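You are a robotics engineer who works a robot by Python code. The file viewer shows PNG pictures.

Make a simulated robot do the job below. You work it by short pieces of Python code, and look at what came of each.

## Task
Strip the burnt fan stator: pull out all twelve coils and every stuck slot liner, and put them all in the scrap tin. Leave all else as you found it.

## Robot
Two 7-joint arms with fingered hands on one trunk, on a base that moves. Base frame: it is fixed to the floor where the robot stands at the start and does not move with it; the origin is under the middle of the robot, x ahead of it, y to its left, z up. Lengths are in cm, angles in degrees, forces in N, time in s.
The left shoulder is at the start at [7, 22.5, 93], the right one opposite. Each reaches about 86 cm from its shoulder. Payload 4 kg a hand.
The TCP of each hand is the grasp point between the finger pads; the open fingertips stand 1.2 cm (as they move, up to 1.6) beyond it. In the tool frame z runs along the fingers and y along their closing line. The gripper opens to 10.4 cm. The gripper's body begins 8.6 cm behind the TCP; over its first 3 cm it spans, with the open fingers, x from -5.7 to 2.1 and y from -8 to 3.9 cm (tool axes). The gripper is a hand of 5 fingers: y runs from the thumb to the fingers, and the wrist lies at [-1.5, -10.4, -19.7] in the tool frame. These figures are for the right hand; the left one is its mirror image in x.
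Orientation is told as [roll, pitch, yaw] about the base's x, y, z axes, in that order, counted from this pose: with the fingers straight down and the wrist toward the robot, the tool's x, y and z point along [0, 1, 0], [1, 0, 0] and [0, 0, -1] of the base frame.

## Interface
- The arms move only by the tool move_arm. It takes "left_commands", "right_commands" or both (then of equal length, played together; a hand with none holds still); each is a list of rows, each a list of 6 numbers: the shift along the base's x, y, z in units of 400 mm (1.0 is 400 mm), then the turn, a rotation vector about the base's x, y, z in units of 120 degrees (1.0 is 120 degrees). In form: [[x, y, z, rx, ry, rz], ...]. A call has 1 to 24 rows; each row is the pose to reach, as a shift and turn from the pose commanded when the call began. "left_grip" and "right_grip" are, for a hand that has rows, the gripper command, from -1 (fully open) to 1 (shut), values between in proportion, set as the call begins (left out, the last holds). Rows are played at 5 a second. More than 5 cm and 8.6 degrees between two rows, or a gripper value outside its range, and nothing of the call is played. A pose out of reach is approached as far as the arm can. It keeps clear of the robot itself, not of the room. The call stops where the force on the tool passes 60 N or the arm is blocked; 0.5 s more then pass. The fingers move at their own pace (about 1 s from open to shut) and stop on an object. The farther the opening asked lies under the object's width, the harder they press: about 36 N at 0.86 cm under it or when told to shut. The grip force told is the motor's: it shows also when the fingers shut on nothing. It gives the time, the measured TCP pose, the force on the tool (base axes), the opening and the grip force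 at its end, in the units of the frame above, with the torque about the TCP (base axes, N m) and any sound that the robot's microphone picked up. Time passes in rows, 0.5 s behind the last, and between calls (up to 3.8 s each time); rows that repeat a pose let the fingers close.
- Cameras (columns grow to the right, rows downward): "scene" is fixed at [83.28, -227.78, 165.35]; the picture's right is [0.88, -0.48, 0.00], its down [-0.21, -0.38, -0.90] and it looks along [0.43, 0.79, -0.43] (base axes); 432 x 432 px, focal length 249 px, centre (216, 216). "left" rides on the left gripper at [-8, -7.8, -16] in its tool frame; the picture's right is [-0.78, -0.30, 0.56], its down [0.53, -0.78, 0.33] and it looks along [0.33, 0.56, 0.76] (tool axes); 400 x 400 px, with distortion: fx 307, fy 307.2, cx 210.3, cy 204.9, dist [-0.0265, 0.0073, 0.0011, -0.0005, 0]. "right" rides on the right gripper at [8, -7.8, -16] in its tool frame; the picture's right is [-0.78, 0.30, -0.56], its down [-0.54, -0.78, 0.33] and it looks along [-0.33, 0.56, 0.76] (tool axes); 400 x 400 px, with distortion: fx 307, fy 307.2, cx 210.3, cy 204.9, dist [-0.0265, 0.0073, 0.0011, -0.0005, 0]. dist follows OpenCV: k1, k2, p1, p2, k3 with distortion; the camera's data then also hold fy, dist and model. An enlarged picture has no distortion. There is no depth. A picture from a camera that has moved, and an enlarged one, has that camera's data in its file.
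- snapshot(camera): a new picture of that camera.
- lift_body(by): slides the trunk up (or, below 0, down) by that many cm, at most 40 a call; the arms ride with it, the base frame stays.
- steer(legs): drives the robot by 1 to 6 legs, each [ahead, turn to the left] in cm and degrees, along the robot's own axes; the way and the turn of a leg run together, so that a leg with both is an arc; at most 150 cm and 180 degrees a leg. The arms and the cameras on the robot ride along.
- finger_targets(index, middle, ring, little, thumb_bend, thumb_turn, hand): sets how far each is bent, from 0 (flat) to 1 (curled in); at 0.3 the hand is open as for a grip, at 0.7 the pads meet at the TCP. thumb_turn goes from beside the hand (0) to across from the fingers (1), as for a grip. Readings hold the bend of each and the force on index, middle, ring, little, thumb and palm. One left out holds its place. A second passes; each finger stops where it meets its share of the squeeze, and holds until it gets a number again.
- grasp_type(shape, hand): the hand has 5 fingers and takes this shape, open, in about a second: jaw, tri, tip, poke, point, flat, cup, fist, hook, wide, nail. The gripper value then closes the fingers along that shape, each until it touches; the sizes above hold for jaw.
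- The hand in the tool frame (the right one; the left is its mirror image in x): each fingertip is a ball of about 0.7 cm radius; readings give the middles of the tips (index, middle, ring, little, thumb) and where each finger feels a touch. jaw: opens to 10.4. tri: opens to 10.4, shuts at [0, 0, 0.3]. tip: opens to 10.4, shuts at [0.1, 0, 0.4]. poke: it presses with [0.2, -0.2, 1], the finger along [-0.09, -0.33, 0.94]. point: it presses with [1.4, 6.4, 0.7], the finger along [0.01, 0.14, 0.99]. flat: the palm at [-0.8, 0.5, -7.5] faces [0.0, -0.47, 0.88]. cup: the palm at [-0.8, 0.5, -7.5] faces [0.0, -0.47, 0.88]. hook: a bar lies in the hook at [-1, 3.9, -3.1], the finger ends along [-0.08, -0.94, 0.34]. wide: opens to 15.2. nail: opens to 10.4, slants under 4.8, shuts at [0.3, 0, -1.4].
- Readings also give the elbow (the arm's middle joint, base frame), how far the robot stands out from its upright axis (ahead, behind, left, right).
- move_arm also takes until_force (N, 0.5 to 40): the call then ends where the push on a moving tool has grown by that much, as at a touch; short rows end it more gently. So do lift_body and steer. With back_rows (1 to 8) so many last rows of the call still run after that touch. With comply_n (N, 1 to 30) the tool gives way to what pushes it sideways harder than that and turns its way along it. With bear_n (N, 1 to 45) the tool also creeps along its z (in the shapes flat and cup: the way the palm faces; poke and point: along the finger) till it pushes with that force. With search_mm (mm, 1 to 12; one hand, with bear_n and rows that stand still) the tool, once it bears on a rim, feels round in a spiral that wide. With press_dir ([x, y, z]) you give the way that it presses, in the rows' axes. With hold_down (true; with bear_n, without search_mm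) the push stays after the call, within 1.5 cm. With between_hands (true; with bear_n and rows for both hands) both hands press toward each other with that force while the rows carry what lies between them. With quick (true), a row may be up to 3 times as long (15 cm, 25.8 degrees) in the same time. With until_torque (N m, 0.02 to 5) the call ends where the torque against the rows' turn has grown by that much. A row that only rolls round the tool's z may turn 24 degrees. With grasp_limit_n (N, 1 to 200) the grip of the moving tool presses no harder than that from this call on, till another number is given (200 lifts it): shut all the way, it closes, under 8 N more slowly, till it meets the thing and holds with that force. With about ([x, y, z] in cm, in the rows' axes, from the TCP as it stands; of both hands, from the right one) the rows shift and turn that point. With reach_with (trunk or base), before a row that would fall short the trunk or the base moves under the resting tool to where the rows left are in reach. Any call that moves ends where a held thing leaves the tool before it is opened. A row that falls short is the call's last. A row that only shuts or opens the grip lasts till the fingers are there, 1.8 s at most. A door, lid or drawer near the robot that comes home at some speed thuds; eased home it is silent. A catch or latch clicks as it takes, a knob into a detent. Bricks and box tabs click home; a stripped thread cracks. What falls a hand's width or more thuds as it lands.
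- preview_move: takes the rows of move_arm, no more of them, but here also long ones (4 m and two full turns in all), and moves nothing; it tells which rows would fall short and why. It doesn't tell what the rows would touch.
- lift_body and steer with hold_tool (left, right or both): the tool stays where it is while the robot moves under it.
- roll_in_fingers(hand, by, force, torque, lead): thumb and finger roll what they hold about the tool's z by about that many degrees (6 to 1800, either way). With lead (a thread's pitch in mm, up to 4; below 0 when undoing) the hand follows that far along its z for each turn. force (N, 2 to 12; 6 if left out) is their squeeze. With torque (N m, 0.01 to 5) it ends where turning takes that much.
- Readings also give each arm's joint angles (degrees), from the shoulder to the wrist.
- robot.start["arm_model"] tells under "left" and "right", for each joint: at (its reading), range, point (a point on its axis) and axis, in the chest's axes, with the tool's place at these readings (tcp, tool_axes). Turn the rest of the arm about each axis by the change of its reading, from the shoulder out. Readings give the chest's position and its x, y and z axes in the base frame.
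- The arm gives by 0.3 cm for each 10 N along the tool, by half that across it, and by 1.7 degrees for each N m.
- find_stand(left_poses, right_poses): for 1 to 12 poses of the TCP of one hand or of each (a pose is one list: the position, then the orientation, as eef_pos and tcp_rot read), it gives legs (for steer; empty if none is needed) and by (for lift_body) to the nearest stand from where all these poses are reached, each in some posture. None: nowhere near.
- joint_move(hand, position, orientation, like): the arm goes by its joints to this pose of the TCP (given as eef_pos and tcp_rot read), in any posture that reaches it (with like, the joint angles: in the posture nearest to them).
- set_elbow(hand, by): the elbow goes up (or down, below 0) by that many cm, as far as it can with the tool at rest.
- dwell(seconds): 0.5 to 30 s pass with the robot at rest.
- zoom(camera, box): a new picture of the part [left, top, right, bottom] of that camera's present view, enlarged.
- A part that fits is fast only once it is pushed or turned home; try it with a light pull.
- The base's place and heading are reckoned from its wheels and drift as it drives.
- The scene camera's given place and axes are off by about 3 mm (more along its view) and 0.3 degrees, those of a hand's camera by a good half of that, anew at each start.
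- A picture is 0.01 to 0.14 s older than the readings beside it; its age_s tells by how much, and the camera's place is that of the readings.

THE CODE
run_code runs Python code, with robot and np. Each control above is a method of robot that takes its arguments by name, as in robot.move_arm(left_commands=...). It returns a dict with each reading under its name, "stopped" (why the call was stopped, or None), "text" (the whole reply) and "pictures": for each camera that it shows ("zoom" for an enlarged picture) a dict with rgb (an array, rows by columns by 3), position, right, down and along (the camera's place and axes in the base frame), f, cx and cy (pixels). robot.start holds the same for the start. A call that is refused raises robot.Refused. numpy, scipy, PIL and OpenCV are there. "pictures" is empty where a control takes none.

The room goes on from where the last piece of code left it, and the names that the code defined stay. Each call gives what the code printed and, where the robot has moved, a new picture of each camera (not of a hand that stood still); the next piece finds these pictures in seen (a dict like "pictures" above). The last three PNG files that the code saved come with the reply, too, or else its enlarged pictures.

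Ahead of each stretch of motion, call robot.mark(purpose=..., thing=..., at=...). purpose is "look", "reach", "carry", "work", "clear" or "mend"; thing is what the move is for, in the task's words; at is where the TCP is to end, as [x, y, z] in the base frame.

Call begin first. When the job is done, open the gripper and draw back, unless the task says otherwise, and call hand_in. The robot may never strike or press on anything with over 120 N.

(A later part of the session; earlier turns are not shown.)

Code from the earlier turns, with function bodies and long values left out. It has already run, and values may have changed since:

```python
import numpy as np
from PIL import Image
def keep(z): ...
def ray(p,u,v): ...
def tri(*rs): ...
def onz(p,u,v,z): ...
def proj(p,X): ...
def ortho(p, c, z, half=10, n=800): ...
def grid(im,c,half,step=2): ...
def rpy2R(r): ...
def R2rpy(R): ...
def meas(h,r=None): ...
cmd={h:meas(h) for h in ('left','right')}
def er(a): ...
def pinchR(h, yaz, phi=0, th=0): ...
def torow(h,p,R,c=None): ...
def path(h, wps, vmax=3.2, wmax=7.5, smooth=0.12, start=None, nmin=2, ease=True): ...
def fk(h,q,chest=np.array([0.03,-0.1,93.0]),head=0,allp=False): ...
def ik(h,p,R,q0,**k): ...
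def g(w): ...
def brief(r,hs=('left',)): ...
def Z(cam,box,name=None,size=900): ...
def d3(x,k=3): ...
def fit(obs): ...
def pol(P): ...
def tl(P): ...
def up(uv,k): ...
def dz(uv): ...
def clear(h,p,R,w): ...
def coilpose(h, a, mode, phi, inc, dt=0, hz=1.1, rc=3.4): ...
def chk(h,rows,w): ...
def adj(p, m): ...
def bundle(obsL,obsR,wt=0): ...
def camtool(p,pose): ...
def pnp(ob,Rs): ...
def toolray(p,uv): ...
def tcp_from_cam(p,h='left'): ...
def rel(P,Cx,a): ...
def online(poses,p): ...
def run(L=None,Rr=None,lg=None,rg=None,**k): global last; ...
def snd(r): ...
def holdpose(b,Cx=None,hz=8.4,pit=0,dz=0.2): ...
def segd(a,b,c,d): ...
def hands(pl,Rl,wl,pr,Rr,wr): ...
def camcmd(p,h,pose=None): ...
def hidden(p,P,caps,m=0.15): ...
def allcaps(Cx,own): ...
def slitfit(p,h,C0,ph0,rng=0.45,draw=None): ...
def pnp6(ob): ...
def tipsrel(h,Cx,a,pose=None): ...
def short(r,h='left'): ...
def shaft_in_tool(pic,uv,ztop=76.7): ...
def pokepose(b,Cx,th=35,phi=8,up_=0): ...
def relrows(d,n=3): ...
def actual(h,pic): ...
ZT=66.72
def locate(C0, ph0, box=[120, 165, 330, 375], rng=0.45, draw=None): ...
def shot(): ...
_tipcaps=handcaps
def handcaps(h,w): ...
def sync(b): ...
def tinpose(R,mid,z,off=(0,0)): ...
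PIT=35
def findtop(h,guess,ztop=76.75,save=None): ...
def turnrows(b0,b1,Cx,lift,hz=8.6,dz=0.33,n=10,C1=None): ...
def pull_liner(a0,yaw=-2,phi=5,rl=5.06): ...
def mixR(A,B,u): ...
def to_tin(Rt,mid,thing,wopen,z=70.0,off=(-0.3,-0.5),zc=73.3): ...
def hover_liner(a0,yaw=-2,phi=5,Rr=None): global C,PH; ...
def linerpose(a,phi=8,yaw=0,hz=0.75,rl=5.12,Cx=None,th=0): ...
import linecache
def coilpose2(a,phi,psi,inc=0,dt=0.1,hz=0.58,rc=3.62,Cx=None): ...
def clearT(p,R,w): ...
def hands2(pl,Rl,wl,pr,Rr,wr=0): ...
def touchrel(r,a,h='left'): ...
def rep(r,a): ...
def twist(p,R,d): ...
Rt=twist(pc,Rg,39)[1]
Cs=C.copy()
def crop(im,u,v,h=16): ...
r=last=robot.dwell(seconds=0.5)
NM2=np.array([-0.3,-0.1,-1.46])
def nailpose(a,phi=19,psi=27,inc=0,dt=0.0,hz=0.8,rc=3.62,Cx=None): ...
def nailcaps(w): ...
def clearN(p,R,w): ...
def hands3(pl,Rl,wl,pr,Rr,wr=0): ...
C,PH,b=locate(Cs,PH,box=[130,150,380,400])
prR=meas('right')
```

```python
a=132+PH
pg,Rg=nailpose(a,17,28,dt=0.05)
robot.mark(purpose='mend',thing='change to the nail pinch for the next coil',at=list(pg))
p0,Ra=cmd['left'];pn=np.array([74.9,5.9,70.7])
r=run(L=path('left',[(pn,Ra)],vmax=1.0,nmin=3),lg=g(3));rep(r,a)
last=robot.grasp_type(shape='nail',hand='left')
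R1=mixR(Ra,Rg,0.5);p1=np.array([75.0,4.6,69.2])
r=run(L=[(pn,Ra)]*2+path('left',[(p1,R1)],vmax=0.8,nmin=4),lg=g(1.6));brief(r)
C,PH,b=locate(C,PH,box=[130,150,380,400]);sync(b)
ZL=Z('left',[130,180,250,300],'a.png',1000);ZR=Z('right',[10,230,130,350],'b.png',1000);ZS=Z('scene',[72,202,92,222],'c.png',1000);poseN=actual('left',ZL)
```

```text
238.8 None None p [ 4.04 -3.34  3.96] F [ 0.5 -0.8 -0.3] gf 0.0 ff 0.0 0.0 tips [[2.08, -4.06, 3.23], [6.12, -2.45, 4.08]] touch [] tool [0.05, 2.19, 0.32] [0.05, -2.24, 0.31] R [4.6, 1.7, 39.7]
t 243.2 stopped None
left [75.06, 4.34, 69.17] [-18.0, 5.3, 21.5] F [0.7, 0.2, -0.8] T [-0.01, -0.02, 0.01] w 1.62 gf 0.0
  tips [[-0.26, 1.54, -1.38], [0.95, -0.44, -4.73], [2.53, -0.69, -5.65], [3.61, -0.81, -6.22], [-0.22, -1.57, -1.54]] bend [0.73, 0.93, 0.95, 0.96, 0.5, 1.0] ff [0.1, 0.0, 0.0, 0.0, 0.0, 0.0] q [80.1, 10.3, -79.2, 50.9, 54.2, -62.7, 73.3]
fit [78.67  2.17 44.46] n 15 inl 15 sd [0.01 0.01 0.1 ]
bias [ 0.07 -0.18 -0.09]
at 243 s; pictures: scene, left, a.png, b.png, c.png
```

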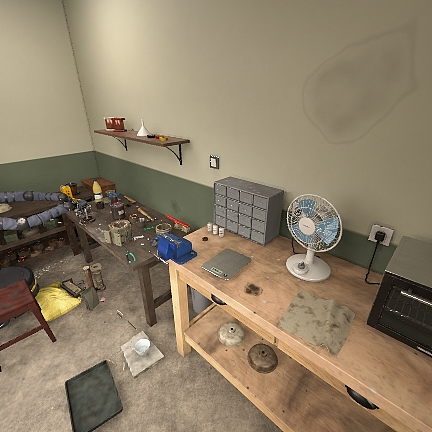

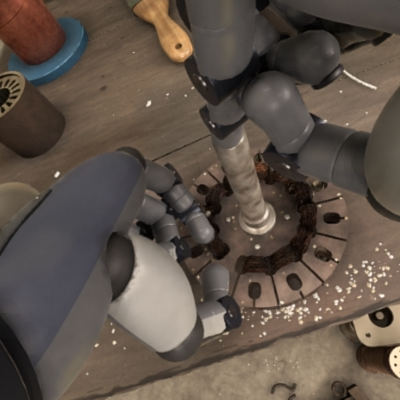

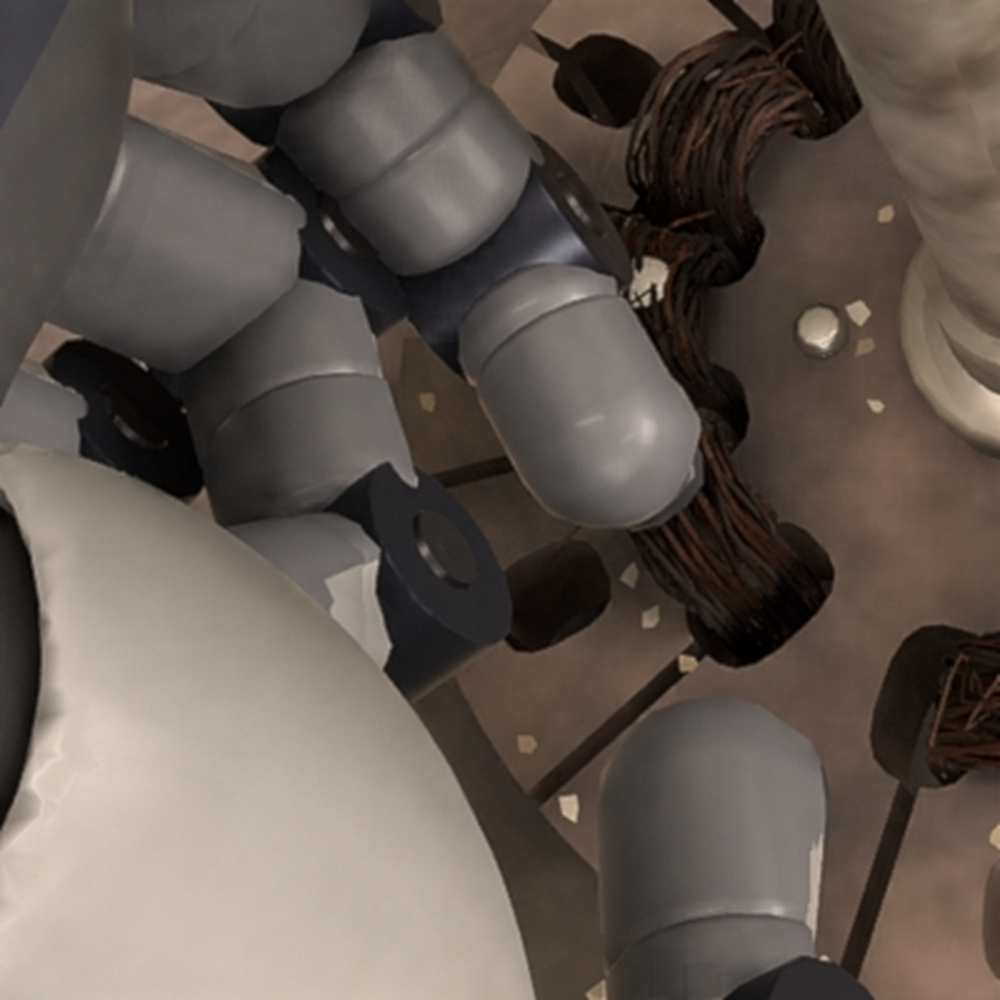

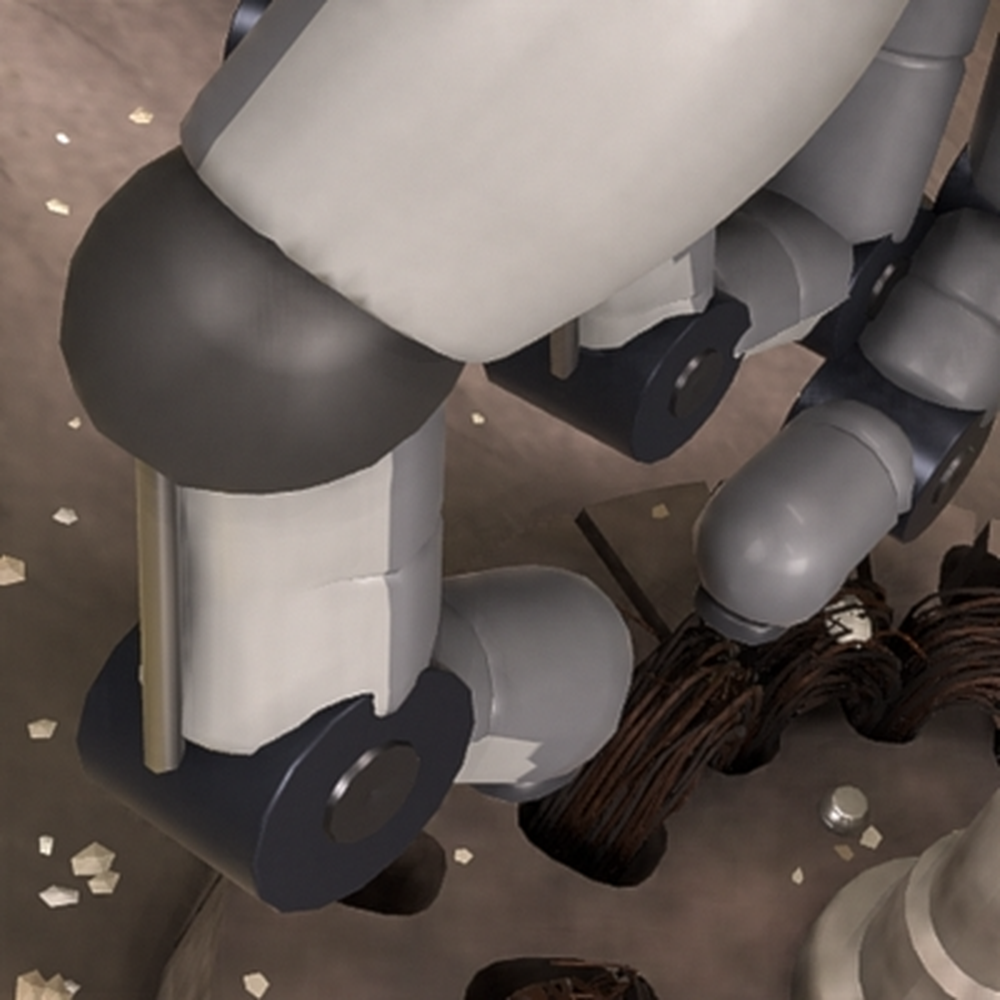

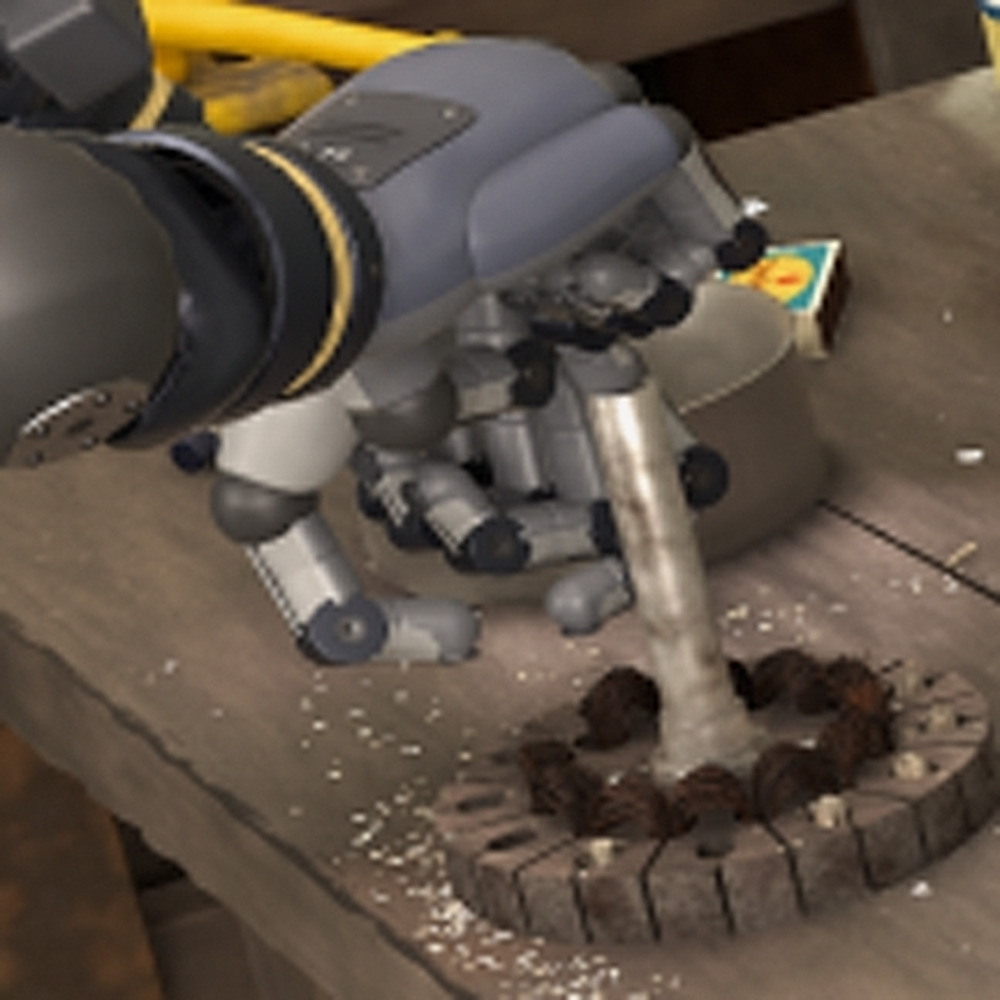

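```python
def trip(pa,ua,pb,ub,sz=1000):
    na=pa['rgb'].shape[0];nb=pb['rgb'].shape[0]
    o1,d1=ray(pa,(ua[0]+.5)*na/sz-.5,(ua[1]+.5)*na/sz-.5);o2,d2=ray(pb,(ub[0]+.5)*nb/sz-.5,(ub[1]+.5)*nb/sz-.5)
    s=np.linalg.lstsq(np.c_[d1,-d2],o2-o1,rcond=None)[0];A=o1+s[0]*d1;B=o2+s[1]*d2
    return A,np.linalg.norm(A-B)
zl_=camcmd(ZL,'left',poseN);zr_=camcmd(ZR,'right',actual('right',ZR))
for nm,ua,ub in (('midDIP',(445,548),(693,383)),('midPIP',(340,230),(880,283)),('idxDIP',(572,203),(953,478)),('idxtip',(605,440),(785,545)),('rivet',(820,328),(845,805)),('blob',(648,280),(848,622))):
    P,e=trip(zl_,ua,zr_,ub);print(nm,(poseN[1].T@(P-poseN[0])).round(2),round(e,2),(P-C).round(2))
```

```text
midDIP [ 0.43  0.59 -2.68] 0.13 [-3.3   3.7   4.74]
midPIP [ 0.58  3.52 -2.61] 0.15 [-0.64  4.87  4.36]
idxDIP [-0.63  3.57 -1.17] 0.06 [-0.09  3.38  3.36]
idxtip [-0.17  1.64 -1.05] 0.04 [-2.05  3.04  3.29]
rivet [-0.72  3.68  2.57] 0.17 [ 0.16  2.14 -0.17]
blob [0.07 4.2  1.19] 0.2 [0.3  3.47 0.86]
at 243 s; pictures: none, as the robot has not moved
```

```python
def nailcaps(w):
    d=(w-1.6)/2
    it=[-.26,1.54+d,-1.38];dip=[-.2,3.45+d,-1.65];pip=[-.45,4.6+.6*d,-3.8];mcp=[-0.9,2.4,-8]
    tt=[-.25,-1.57-d,-1.52];ip=[-.3,-4.0-d,-1.8];tm=[-.3,-5.8-.6*d,-4.9];tb=[-0.6,-3.9,-9]
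    L=[(it,it,.7),(it,dip,.7),(dip,pip,.75),(pip,mcp,.88),(tt,tt,.75),(tt,ip,.8),(ip,tm,.95),(tm,tb,1.5)]
    L+=[([1.1,3.4,-2.95],[1.0,0.5,-3.0],.7),([2.8,3.3,-3.6],[2.65,0.4,-3.8],.7)]
    return [(np.array(a_,float),np.array(b_,float),r_) for a_,b_,r_ in L]+[c for i,c in enumerate(_tipcaps('left',w)[8:]) if i not in(1,5)]
prR=meas('right')
for a in (72+PH,147):
  for phi,psi,inc,dt in ((6,30,0,0),(6,30,0,0.15),(9,30,0,0.1),(9,30,3,0.1),(6,33,0,0.1),(12,28,4,0.1)):
    p,R=nailpose(a,phi,psi,inc,dt=dt);q,e=ik('left',p,R,np.array(last['left_joint angles']));pts=fk('left',q,allp=True)[2]
    c=clearN(p,R,1.6)
    print(round(a),phi,psi,inc,dt,q.round(),round(e,2),'shaft',c[0][:4].round(2),'low',c[1][8:10].round(2),hands3(p,R,1,*prR),hands3(p+[0,0,4],R,1,*prR),[rel(p+R@t,C,a) for t in ([-.26,1.54,-1.38],[-.25,-1.57,-1.52])])
p,R=nailpose(72+PH,8,30,2,dt=0.1)
print(robot.preview_move(left_commands=[torow('left',p+[0,0,3],R),torow('left',p-[0,0,.5],R)])['text'][:200])
```

```text
116 6 30 0 0 [ 81.  -4. -57.   8.  78. -54. -29.] 0.22 shaft [0.72 0.26 0.27 0.07] low [1.44 1.9 ] (1.5, 20, 0) (-0.3, 20, 1) [array([ 2.22, -0.85,  0.72]), array([4.92, 0.69, 0.85])]
116 6 30 0 0.15 [ 81.  -4. -57.   8.  78. -54. -29.] 0.31 shaft [0.78 0.39 0.42 0.2 ] low [1.44 1.9 ] (1.5, 20, 0) (-0.2, 20, 1) [array([ 2.22, -1.  ,  0.72]), array([4.92, 0.54, 0.85])]
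116 9 30 0 0.1 [ 81.  -4. -55.   7.  80. -54. -30.] 0.59 shaft [0.76 0.35 0.38 0.43] low [1.35 1.73] (1.7, 20, 0) (0.1, 20, 1) [array([ 2.21, -0.94,  0.71]), array([4.92, 0.58, 0.85])]
116 9 30 3 0.1 [ 80.  -3. -54.   9.  81. -53. -31.] 0.08 shaft [0.75 0.35 0.37 0.41] low [1.45 1.9 ] (1.7, 20, 0) (0.2, 20, 1) [array([ 2.21, -0.94,  0.8 ]), array([4.92, 0.58, 0.77])]
116 6 33 0 0.1 [ 80.  -3. -59.  12.  77. -53. -23.] 0.03 shaft [0.83 0.5  0.55 0.32] low [1.44 1.9 ] (1.6, 20, 0) (-0.1, 20, 1) [array([ 2.26, -1.02,  0.72]), array([4.88, 0.65, 0.85])]
116 12 28 4 0.1 [ 80.  -2. -51.   7.  83. -54. -36.] 0.5 shaft [0.71 0.25 0.26 0.5 ] low [1.37 1.78] (1.9, 20, 0) (0.5, 20, 1) [array([ 2.18, -0.89,  0.83]), array([4.95, 0.54, 0.75])]
147 6 30 0 0 [ 79.   8. -81.  45.  59. -55.  42.] 0.0 shaft [0.72 0.26 0.27 0.07] low [1.44 1.9 ] (1.3, 20, 5) (-0.1, 20, 1) [array([ 2.22, -0.85,  0.72]), array([4.92, 0.69, 0.85])]
147 6 30 0 0.15 [ 79.   8. -81.  45.  59. -54.  42.] 0.0 shaft [0.78 0.39 0.42 0.2 ] low [1.44 1.9 ] (1.4, 20, 5) (-0.1, 20, 1) [array([ 2.22, -1.  ,  0.72]), array([4.92, 0.54, 0.85])]
147 9 30 0 0.1 [ 79.   9. -80.  46.  60. -53.  41.] 0.0 shaft [0.76 0.35 0.38 0.43] low [1.35 1.73] (1.7, 20, 5) (0.2, 20, 1) [array([ 2.21, -0.94,  0.71]), array([4.92, 0.58, 0.85])]
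147 9 30 3 0.1 [ 78.  11. -82.  50.  57. -51.  46.] 0.0 shaft [0.75 0.35 0.37 0.41] low [1.45 1.9 ] (1.7, 20, 4) (0.4, 20, 1) [array([ 2.21, -0.94,  0.8 ]), array([4.92, 0.58, 0.77])]
147 6 33 0 0.1 [ 80.   8. -82.  46.  57. -55.  46.] 0.0 shaft [0.83 0.5  0.55 0.32] low [1.44 1.9 ] (1.4, 20, 5) (0.0, 20, 1) [array([ 2.26, -1.02,  0.72]), array([4.88, 0.65, 0.85])]
147 12 28 4 0.1 [ 77.  13. -80.  51.  60. -48.  43.] 0.0 shaft [0.71 0.25 0.26 0.5 ] low [1.37 1.78] (1.9, 20, 5) (0.7, 3, 0) [array([ 2.18, -0.89,  0.83]), array([4.95, 0.54, 0.75])]
left hand would fall short: row 2 (row 2: joint 4 at its end (1 is at the shoulder); short by 3.4 cm and 0.0 degrees; the last pose is in reach with the trunk moved by -5.0 cm; with reach_with the rob
at 243 s; pictures: scene
```

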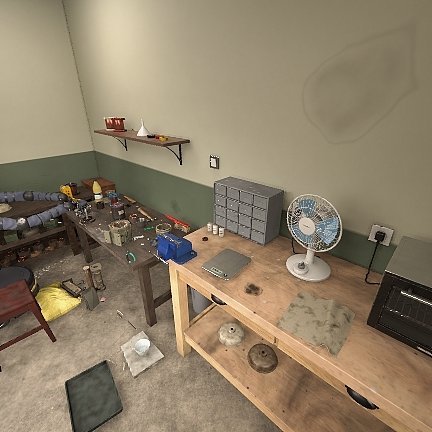

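```python
def capsW(caps,p,R):
    A=np.array([p+R@c[0] for c in caps]);B=np.array([p+R@c[1] for c in caps]);r_=np.array([c[2] for c in caps])
    u=np.linspace(0,1,7)[None,:,None];return (A[:,None]*(1-u)+B[:,None]*u).reshape(-1,3),np.repeat(r_,7),np.repeat(np.arange(len(caps)),7)
crR=_tipcaps('right',0);crR=crR+[(a_+[-1.7,0,0],b_+[-1.7,0,0],r_) for a_,b_,r_ in crR[:4]]
def gap(WA,WB):
    D=np.linalg.norm(WA[0][:,None]-WB[0][None],axis=2)-WA[1][:,None]-WB[1][None];i,j=np.unravel_index(D.argmin(),D.shape);return round(float(D[i,j]),1),int(WA[2][i]),int(WB[2][j])
Ls=[capsW(nailcaps(1),p+[0,0,z],R) for p,R in (nailpose(177,9,30,2,dt=0.1),nailpose(147,9,30,2,dt=0.1)) for z in (0,3)]
res=[];qR=np.array(last['right_joint angles'])
for b_ in (180,192,204,216,228,240,252,264,276):
  for th in (0,10,20,31,42,55,68):
    for ph in (-40,-25,-10,5,20,35):
        pp,Rp_=pokepose(b_,C,th,ph);WB=capsW(crR,pp,Rp_)
        s=[gap(W,WB) for W in Ls]
        if min(x[0] for x in s)<0.2: continue
        q,e=ik('right',pp,Rp_,qR)
        if e>0.05 or q[3]<12: continue
        fd=Rp_@np.array([-0.09,-0.33,0.94])
        res.append((min(x[0] for x in s),b_,th,ph,round(float(np.degrees(np.arccos(-fd[2])))),q.round().tolist(),s))
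res.sort(reverse=True)
for x in res[:20]: print(x)
```

```text
(0.6, 204, 68, 35, 52, [61.0, -3.0, -10.0, 22.0, 127.0, -52.0, -101.0], [(0.7, 22, 20), (0.6, 20, 5), (1.4, 20, 5), (0.7, 20, 1)])
(0.2, 216, 68, 20, 50, [58.0, -2.0, -12.0, 30.0, 123.0, -47.0, -100.0], [(0.2, 22, 20), (0.7, 20, 5), (1.5, 20, 5), (0.7, 20, 1)])
at 243 s; pictures: none, as the robot has not moved
```

```python
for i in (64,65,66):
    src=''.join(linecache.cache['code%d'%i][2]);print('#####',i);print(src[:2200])
print(meas('right'),cmd['left'][0])
```

```text
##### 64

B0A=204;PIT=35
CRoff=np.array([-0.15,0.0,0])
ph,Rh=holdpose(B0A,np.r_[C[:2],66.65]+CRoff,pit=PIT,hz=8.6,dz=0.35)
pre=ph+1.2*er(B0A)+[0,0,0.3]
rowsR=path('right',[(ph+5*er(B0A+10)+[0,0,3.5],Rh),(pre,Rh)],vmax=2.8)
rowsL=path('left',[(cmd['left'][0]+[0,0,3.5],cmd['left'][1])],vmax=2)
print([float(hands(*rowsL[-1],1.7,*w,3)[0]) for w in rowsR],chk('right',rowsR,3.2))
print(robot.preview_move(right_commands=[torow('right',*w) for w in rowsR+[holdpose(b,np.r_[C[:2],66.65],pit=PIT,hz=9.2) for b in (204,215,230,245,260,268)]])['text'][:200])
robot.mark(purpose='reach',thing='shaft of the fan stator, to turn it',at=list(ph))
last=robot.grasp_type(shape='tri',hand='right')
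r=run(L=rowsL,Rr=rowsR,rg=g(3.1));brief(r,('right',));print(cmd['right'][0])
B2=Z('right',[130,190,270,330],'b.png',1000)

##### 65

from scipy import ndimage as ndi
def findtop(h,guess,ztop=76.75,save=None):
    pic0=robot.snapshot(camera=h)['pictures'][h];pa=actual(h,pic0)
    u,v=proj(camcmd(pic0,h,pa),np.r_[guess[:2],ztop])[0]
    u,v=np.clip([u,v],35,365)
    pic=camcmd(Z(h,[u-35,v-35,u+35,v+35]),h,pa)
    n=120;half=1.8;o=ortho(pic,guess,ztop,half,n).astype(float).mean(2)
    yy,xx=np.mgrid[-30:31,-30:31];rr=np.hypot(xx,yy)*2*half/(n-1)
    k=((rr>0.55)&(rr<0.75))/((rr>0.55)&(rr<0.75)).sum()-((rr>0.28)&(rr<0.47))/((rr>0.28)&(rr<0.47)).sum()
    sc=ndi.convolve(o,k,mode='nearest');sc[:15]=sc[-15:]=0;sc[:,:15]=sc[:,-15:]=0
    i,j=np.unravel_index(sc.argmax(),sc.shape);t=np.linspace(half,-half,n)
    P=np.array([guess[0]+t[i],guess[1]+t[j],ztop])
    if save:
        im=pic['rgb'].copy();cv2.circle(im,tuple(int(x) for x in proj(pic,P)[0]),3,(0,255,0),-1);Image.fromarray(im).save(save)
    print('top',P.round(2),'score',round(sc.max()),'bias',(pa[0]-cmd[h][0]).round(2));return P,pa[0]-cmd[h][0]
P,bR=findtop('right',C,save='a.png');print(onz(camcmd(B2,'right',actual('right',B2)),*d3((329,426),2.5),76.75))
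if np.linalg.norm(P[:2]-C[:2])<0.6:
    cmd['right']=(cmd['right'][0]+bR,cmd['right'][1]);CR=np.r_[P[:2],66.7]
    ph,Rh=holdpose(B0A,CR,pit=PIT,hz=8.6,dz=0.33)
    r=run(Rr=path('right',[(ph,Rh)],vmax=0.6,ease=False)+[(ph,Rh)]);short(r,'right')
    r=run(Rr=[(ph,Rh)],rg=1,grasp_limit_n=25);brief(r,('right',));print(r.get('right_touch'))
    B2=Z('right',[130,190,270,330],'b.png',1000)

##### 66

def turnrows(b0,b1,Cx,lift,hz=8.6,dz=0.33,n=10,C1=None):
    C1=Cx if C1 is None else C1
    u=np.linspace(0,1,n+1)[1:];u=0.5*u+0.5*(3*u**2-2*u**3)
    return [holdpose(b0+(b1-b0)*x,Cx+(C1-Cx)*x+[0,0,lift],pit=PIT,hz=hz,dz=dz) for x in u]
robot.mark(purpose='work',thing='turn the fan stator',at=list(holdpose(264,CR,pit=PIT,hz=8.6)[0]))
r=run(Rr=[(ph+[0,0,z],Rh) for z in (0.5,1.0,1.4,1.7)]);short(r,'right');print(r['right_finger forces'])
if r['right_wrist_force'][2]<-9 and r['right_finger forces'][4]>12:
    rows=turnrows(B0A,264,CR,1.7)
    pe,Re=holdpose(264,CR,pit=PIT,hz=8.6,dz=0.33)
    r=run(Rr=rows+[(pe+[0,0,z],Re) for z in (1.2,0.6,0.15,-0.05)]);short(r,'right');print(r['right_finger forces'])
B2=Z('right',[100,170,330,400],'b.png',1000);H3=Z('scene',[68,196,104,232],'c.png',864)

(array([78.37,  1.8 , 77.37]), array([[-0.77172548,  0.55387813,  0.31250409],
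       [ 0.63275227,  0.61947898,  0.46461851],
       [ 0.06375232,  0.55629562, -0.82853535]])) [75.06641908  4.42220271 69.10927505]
at 243 s; pictures: none, as the robot has not moved
```

```python
CN=np.array([77.7,3.3,ZT])
def go_turn(Lwait=None):
    # from the finger hold (or the waiting place) to the pre-grip at the shaft
    global last
    cmd['right']=meas('right');pr,Rr_=cmd['right']
    ph,Rh=holdpose(204,np.r_[C[:2]+[-0.15,0],66.65],pit=PIT,hz=8.6,dz=0.35)
    pre=ph+1.2*er(204)+[0,0,0.3];pw=ph+4.5*er(214)+[0,0,4.0]
    robot.mark(purpose='reach',thing='shaft of the fan stator, to turn it',at=list(ph))
    up_=[(pr+[0,0,1.5],Rr_),(pr+[0,0,3.4],Rr_)]
    rowsR=up_+path('right',[(pr+[-1.0,-1.0,5.6],mixR(Rr_,Rh,0.25)),(pw+[0,0,3.3],Rh)],vmax=2.6,start=up_[-1],ease=False)
    return ph,Rh,pre,pw,rowsR
ph,Rh,pre,pw,rowsR=go_turn()
pl,Rl=linerpose(119,5,7,hz=0.75,rl=5.1,Cx=CN,th=2)
wait=(np.array([75.5,15.5,72.0]),Rl)
rowsL=path('left',[wait],vmax=2.4)
n=max(len(rowsL),len(rowsR));print(len(rowsL),len(rowsR),[hands3(*rowsL[min(i,len(rowsL)-1)],1.6,*rowsR[min(i,len(rowsR)-1)])[0] for i in range(n)],[round(float(clearN(p,R,1.6)[0].min()),1) for p,R in rowsL])
print([hands3(*wait,1.6,*holdpose(b_,C,pit=35,hz=8.6),3.1)[0] for b_ in (204,220,240,264)],hands3(*wait,1.6,pw,Rh,10)[0])
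print(robot.preview_move(right_commands=[torow('right',*w) for w in rowsR],left_commands=[torow('left',*rowsL[min(i,len(rowsL)-1)]) for i in range(len(rowsR))])['text'][:200])
```

```text
7 17 [1.3, 1.5, 2.0, 2.7, 3.6, 4.4, 4.8, 4.5, 4.3, 4.0, 3.8, 3.5, 3.2, 2.9, 2.6, 2.3, 2.0] [2.9, 4.7, 6.3, 7.8, 9.2, 10.0, 10.3]
[0.3, 2.0, 4.2, 7.0] 3.2
every row is in reach
left fingertips at the last pose, as now bent (base frame): [[76.6, 16.2, 73.5], [74.1, 16.3, 76.6], [72.9, 17.4, 77.4], [72.1, 18.3, 77.8], [74.0, 14.5, 73.5]]
right fingertips
at 243 s; pictures: scene
```

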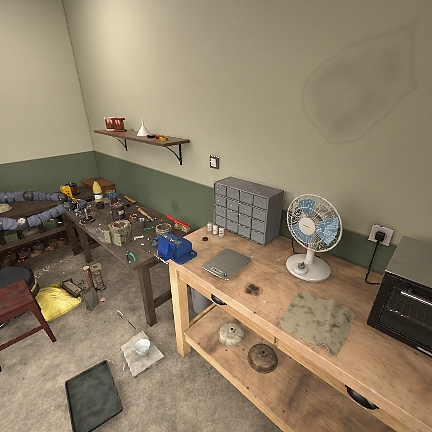

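```python
def go_turn(b0):
    cmd['right']=meas('right');pr,Rr_=cmd['right']
    ph,Rh=holdpose(b0,np.r_[C[:2]+[-0.15,0],66.65],pit=PIT,hz=8.6,dz=0.35)
    pre=ph+1.2*er(b0)+[0,0,0.3];pw=ph+4.0*er(b0+8)+[0,0,3.5]
    robot.mark(purpose='reach',thing='shaft of the fan stator, to turn it',at=list(ph))
    up_=[(pr+[0,0,1.5],Rr_),(pr+[0,0,3.4],Rr_)]
    rowsR=up_+path('right',[(pr+[-0.8,-0.8,5.6],mixR(Rr_,Rh,0.3)),(pw+[0,0,3.3],Rh)],vmax=2.8,wmax=8.2,start=up_[-1],ease=False)
    return ph,Rh,pre,pw,rowsR
B0_=220
ph,Rh,pre,pw,rowsR=go_turn(B0_)
wait=(np.array([75.5,17.5,72.0]),Rl)
rowsL=path('left',[wait],vmax=2.4)
r=run(L=rowsL,Rr=rowsR);short(r,'right');print(pw,r['right_joint angles'])
cmd['right']=(meas('right')[0],Rh)
last=robot.grasp_type(shape='tri',hand='right')
r=run(Rr=[cmd['right']]+path('right',[(pre,Rh)],vmax=1.4),rg=g(3.1));short(r,'right')
P,bR=findtop('right',C,save='a.png');print(C)
Z('right',[100,170,330,400],'b.png',800);
```

```text
247.4 None z [75.64, -1.3, 78.81] F [0.9, -0.4, -0.2] w 0.0 tips [0.34, 0.04, 0.29] [0.67, -0.36, -4.09] ff 0.0 0.1 touch [] | R [0.9, -0.4, -0.2] [75.64, -1.3, 78.81]
[75.62058886 -0.98495606 78.95075175] [54.8, 3.5, -38.6, 78.1, -1.7, -70.4, 108.1]
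251.6 None z [77.29, 1.25, 75.8] F [0.0, 0.1, -0.7] w 3.19 tips [0.89, 2.31, 0.39] [0.01, -2.36, 0.19] ff 0.1 0.0 touch [] | R [0.0, 0.1, -0.7] [77.29, 1.25, 75.8]
top [78.62  2.28 76.75] score 64 bias [ 0.05 -0.04  0.12]
[78.66673869  2.17191251 66.72      ]
at 252 s; pictures: scene, right, left, a.png, b.png
```

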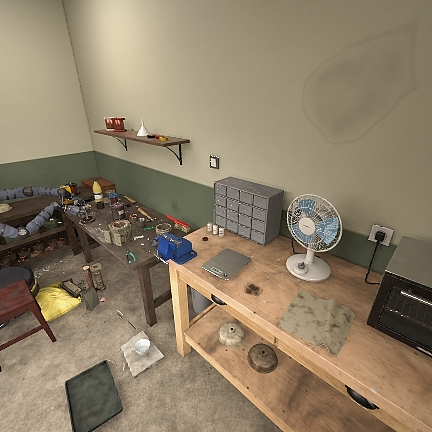

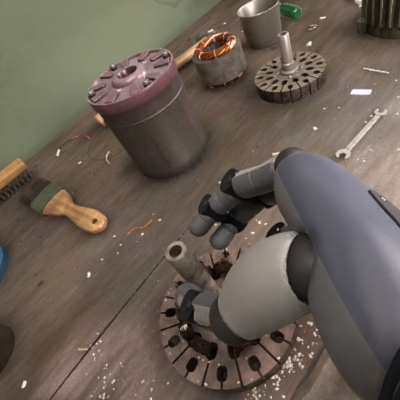

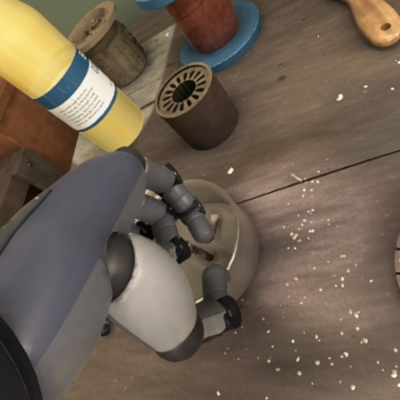

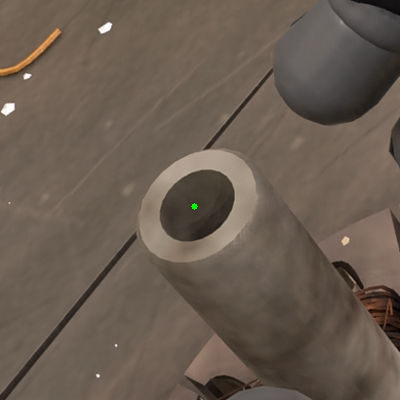

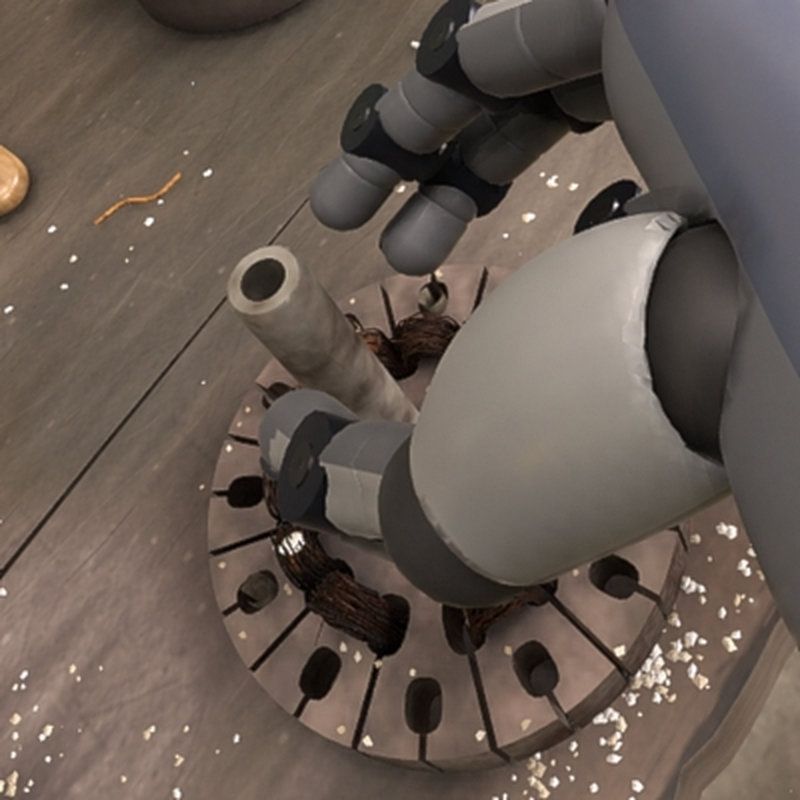

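```python
def grip_turn(b0,b1,P,bR,dxy=(0,0)):
    global PH,C
    cmd['right']=(cmd['right'][0]+bR,cmd['right'][1]);CR=np.r_[P[:2],66.7]
    ph,Rh=holdpose(b0,CR,pit=PIT,hz=8.6,dz=0.33)
    r=run(Rr=path('right',[(ph,Rh)],vmax=0.6,ease=False));short(r,'right')
    r=run(Rr=[(ph,Rh)],rg=1,grasp_limit_n=25);short(r,'right');print(r['right_finger forces'])
    if r['right_finger forces'][4]<12: return False
    C1=CR+np.r_[dxy,0];pe,Re=holdpose(b1,C1,pit=PIT,hz=8.6,dz=0.33)
    robot.mark(purpose='work',thing='turn the fan stator',at=list(pe))
    r=run(Rr=[(ph+[0,0,z],Rh) for z in (0.6,1.2,1.7)]);short(r,'right');print(r['right_finger forces'])
    if not(r['right_wrist_force'][2]<-9 and r['right_finger forces'][4]>12): return False
    rows=turnrows(b0,b1,CR,1.7,n=int(np.ceil((b1-b0)/6.2)),C1=C1)
    r=run(Rr=rows+[(pe+[0,0,z],Re) for z in (1.1,0.4,-0.15,-0.5)]);short(r,'right');print(r['right_finger forces'])
    PH=PH+(b1-b0)*0.96;C=C+np.r_[dxy,0]
    return True
print(grip_turn(220,253,P,bR,CN[:2]-C[:2]))
Z('right',[100,170,330,400],'b.png',800);Z('scene',[68,196,104,232],'c.png',864);
```

```text
252.5 None z [78.44, 2.2, 75.29] F [0.2, -0.5, -0.3] w 3.19 tips [0.89, 2.31, 0.39] [0.01, -2.36, 0.19] ff 0.1 0.0 touch [] | R [0.2, -0.5, -0.3] [78.44, 2.2, 75.29]
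254.2 None z [78.64, 2.34, 75.24] F [2.6, 2.4, -0.1] w 0.89 tips [0.95, 0.89, 0.39] [0.12, -1.15, 0.32] ff 8.3 16.9 touch [[0.73, 0.62, -0.14], [-0.8, 0.93, 0.36], [0.03, -0.66, 0.08]] | R [2.6, 2.4, -0.1] [78.64, 2.34, 75.24]
[8.3, 9.3, 0.0, 0.0, 16.9, 0.0]
255.7 stopped in row 3 (right hand): the held thing left the tool; the comma z [78.44, 2.34, 77.42] F [0.0, 0.9, -0.3] w 0.0 tips [0.9, 0.37, 0.41] [-0.1, -0.24, 0.33] ff 0.0 0.0 touch [] | R [0.0, 0.9, -0.3] [78.44, 2.34, 77.42]
[0.0, 0.0, 0.0, 0.0, 0.0, 0.0]
False
at 256 s; pictures: scene, right, b.png, c.png
```

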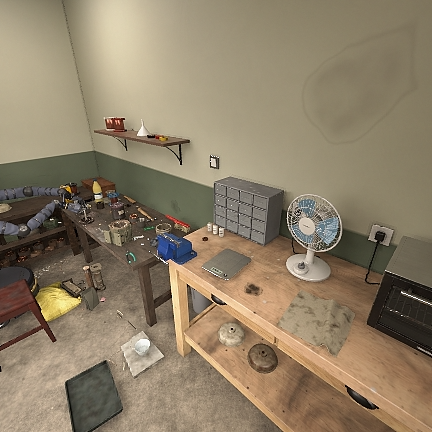

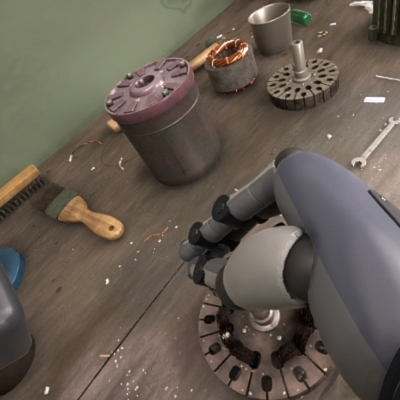

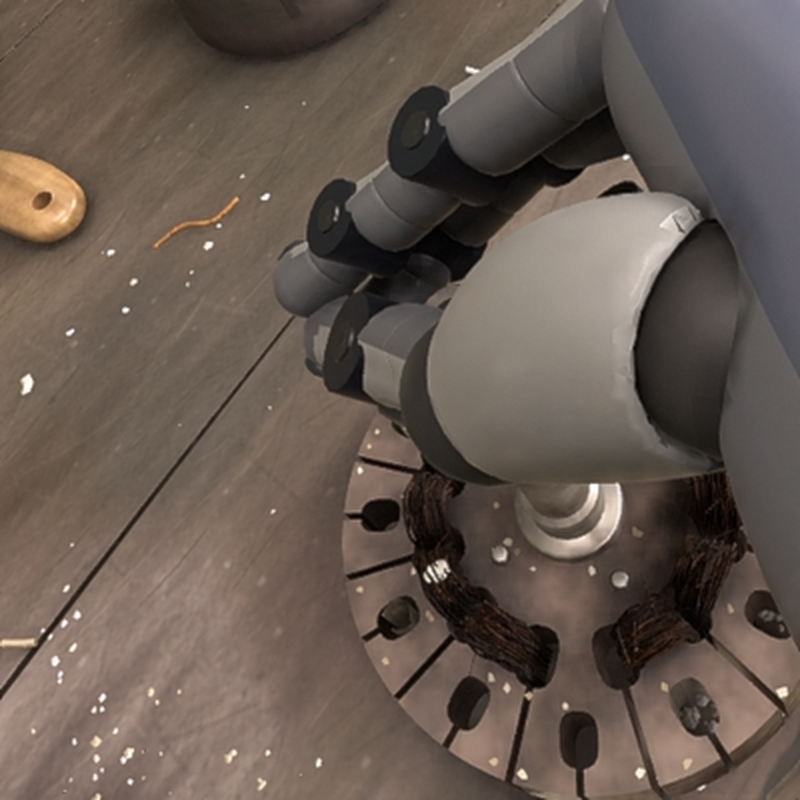

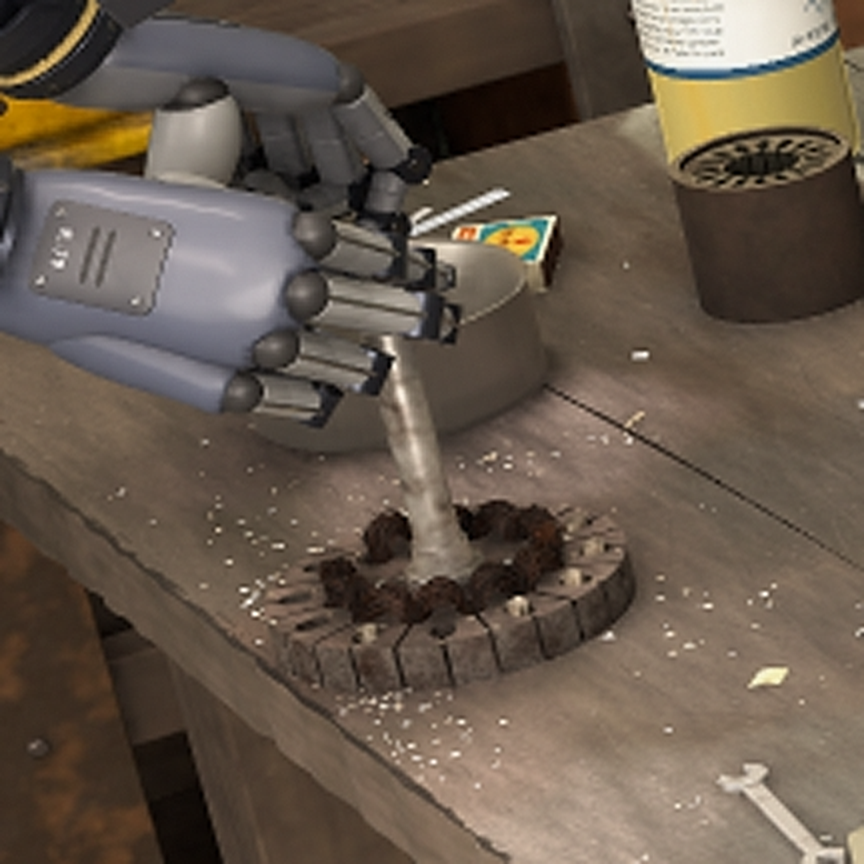

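```python
cmd['right']=(meas('right')[0],cmd['right'][1]);cmd['left']=(meas('left')[0],cmd['left'][1])
def locateR(C0,ph0,box=[150,230,400,400],rng=0.45,draw=None):
    pic=Z('right',box);pa=actual('right',pic)
    f=slitfit(camcmd(pic,'right',pa),'right',np.array([C0[0],C0[1],ZT]),ph0,rng=rng,draw=draw)
    return f
pic=Z('right',[170,230,340,400],'b.png',900);pr_=camcmd(pic,'right',actual('right',pic))
Image.fromarray(ortho(pr_,C,ZT,9,900)).save('a.png')
```

```text
at 256 s; pictures: b.png, a.png
```

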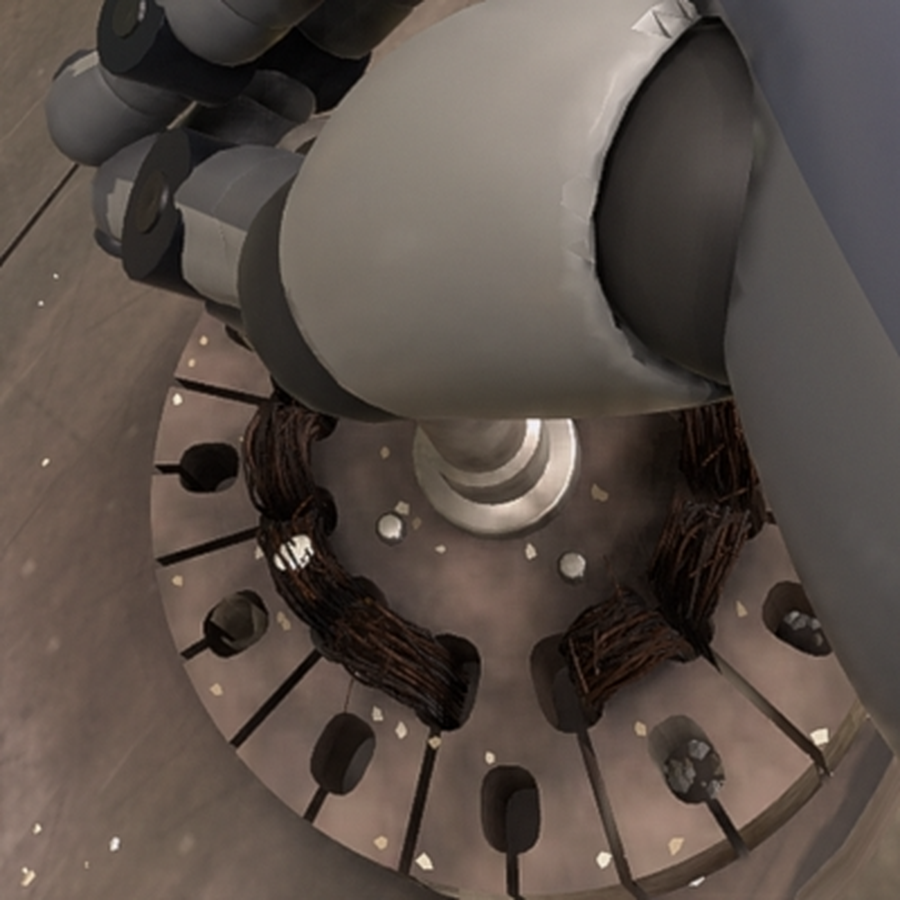

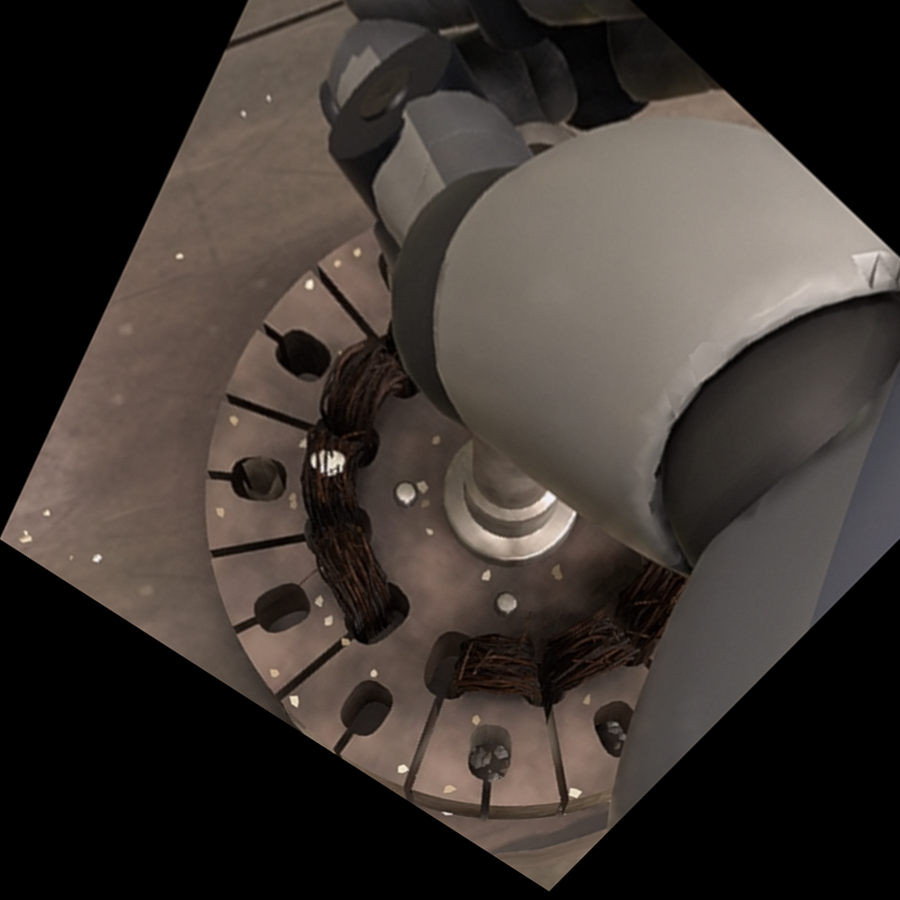

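```python
f=slitfit(pr_,'right',np.array([77.7,0.95,ZT]),43.5,rng=0.45,draw='a.png')
C,PH=f
ph,Rh=holdpose(220,np.r_[C[:2],66.7],pit=PIT,hz=8.4,dz=0.33)
robot.mark(purpose='mend',thing='grip the stator shaft anew',at=list(ph))
pre=ph+0.9*er(220)+[0,0,0.1];p0=cmd['right'][0]
r=run(Rr=[(p0,Rh)]+path('right',[(pre+[0,0,1.6],Rh),(pre,Rh)],vmax=0.9),rg=g(3.1));short(r,'right')
P,bR=findtop('right',C,save='b.png')
f=locateR(C,PH,box=[130,220,340,400])
Z('scene',[72,198,100,226],'c.png',864);
```

```text
fit [77.65  0.96 43.23] n 8 inl 8 sd [0.07 0.08 0.95]
258.4 None z [76.58, 0.13, 75.38] F [-0.2, 0.0, -0.8] w 3.0 tips [0.89, 2.21, 0.34] [0.04, -2.35, 0.27] ff 0.1 0.1 touch [] | R [-0.2, 0.0, -0.8] [76.58, 0.13, 75.38]
top [77.58  0.95 76.75] score 70 bias [-0.03 -0.08  0.02]
fit [77.65  0.92 43.26] n 13 inl 13 sd [0.02 0.01 0.14]
at 258 s; pictures: scene, right, a.png, b.png, c.png
```

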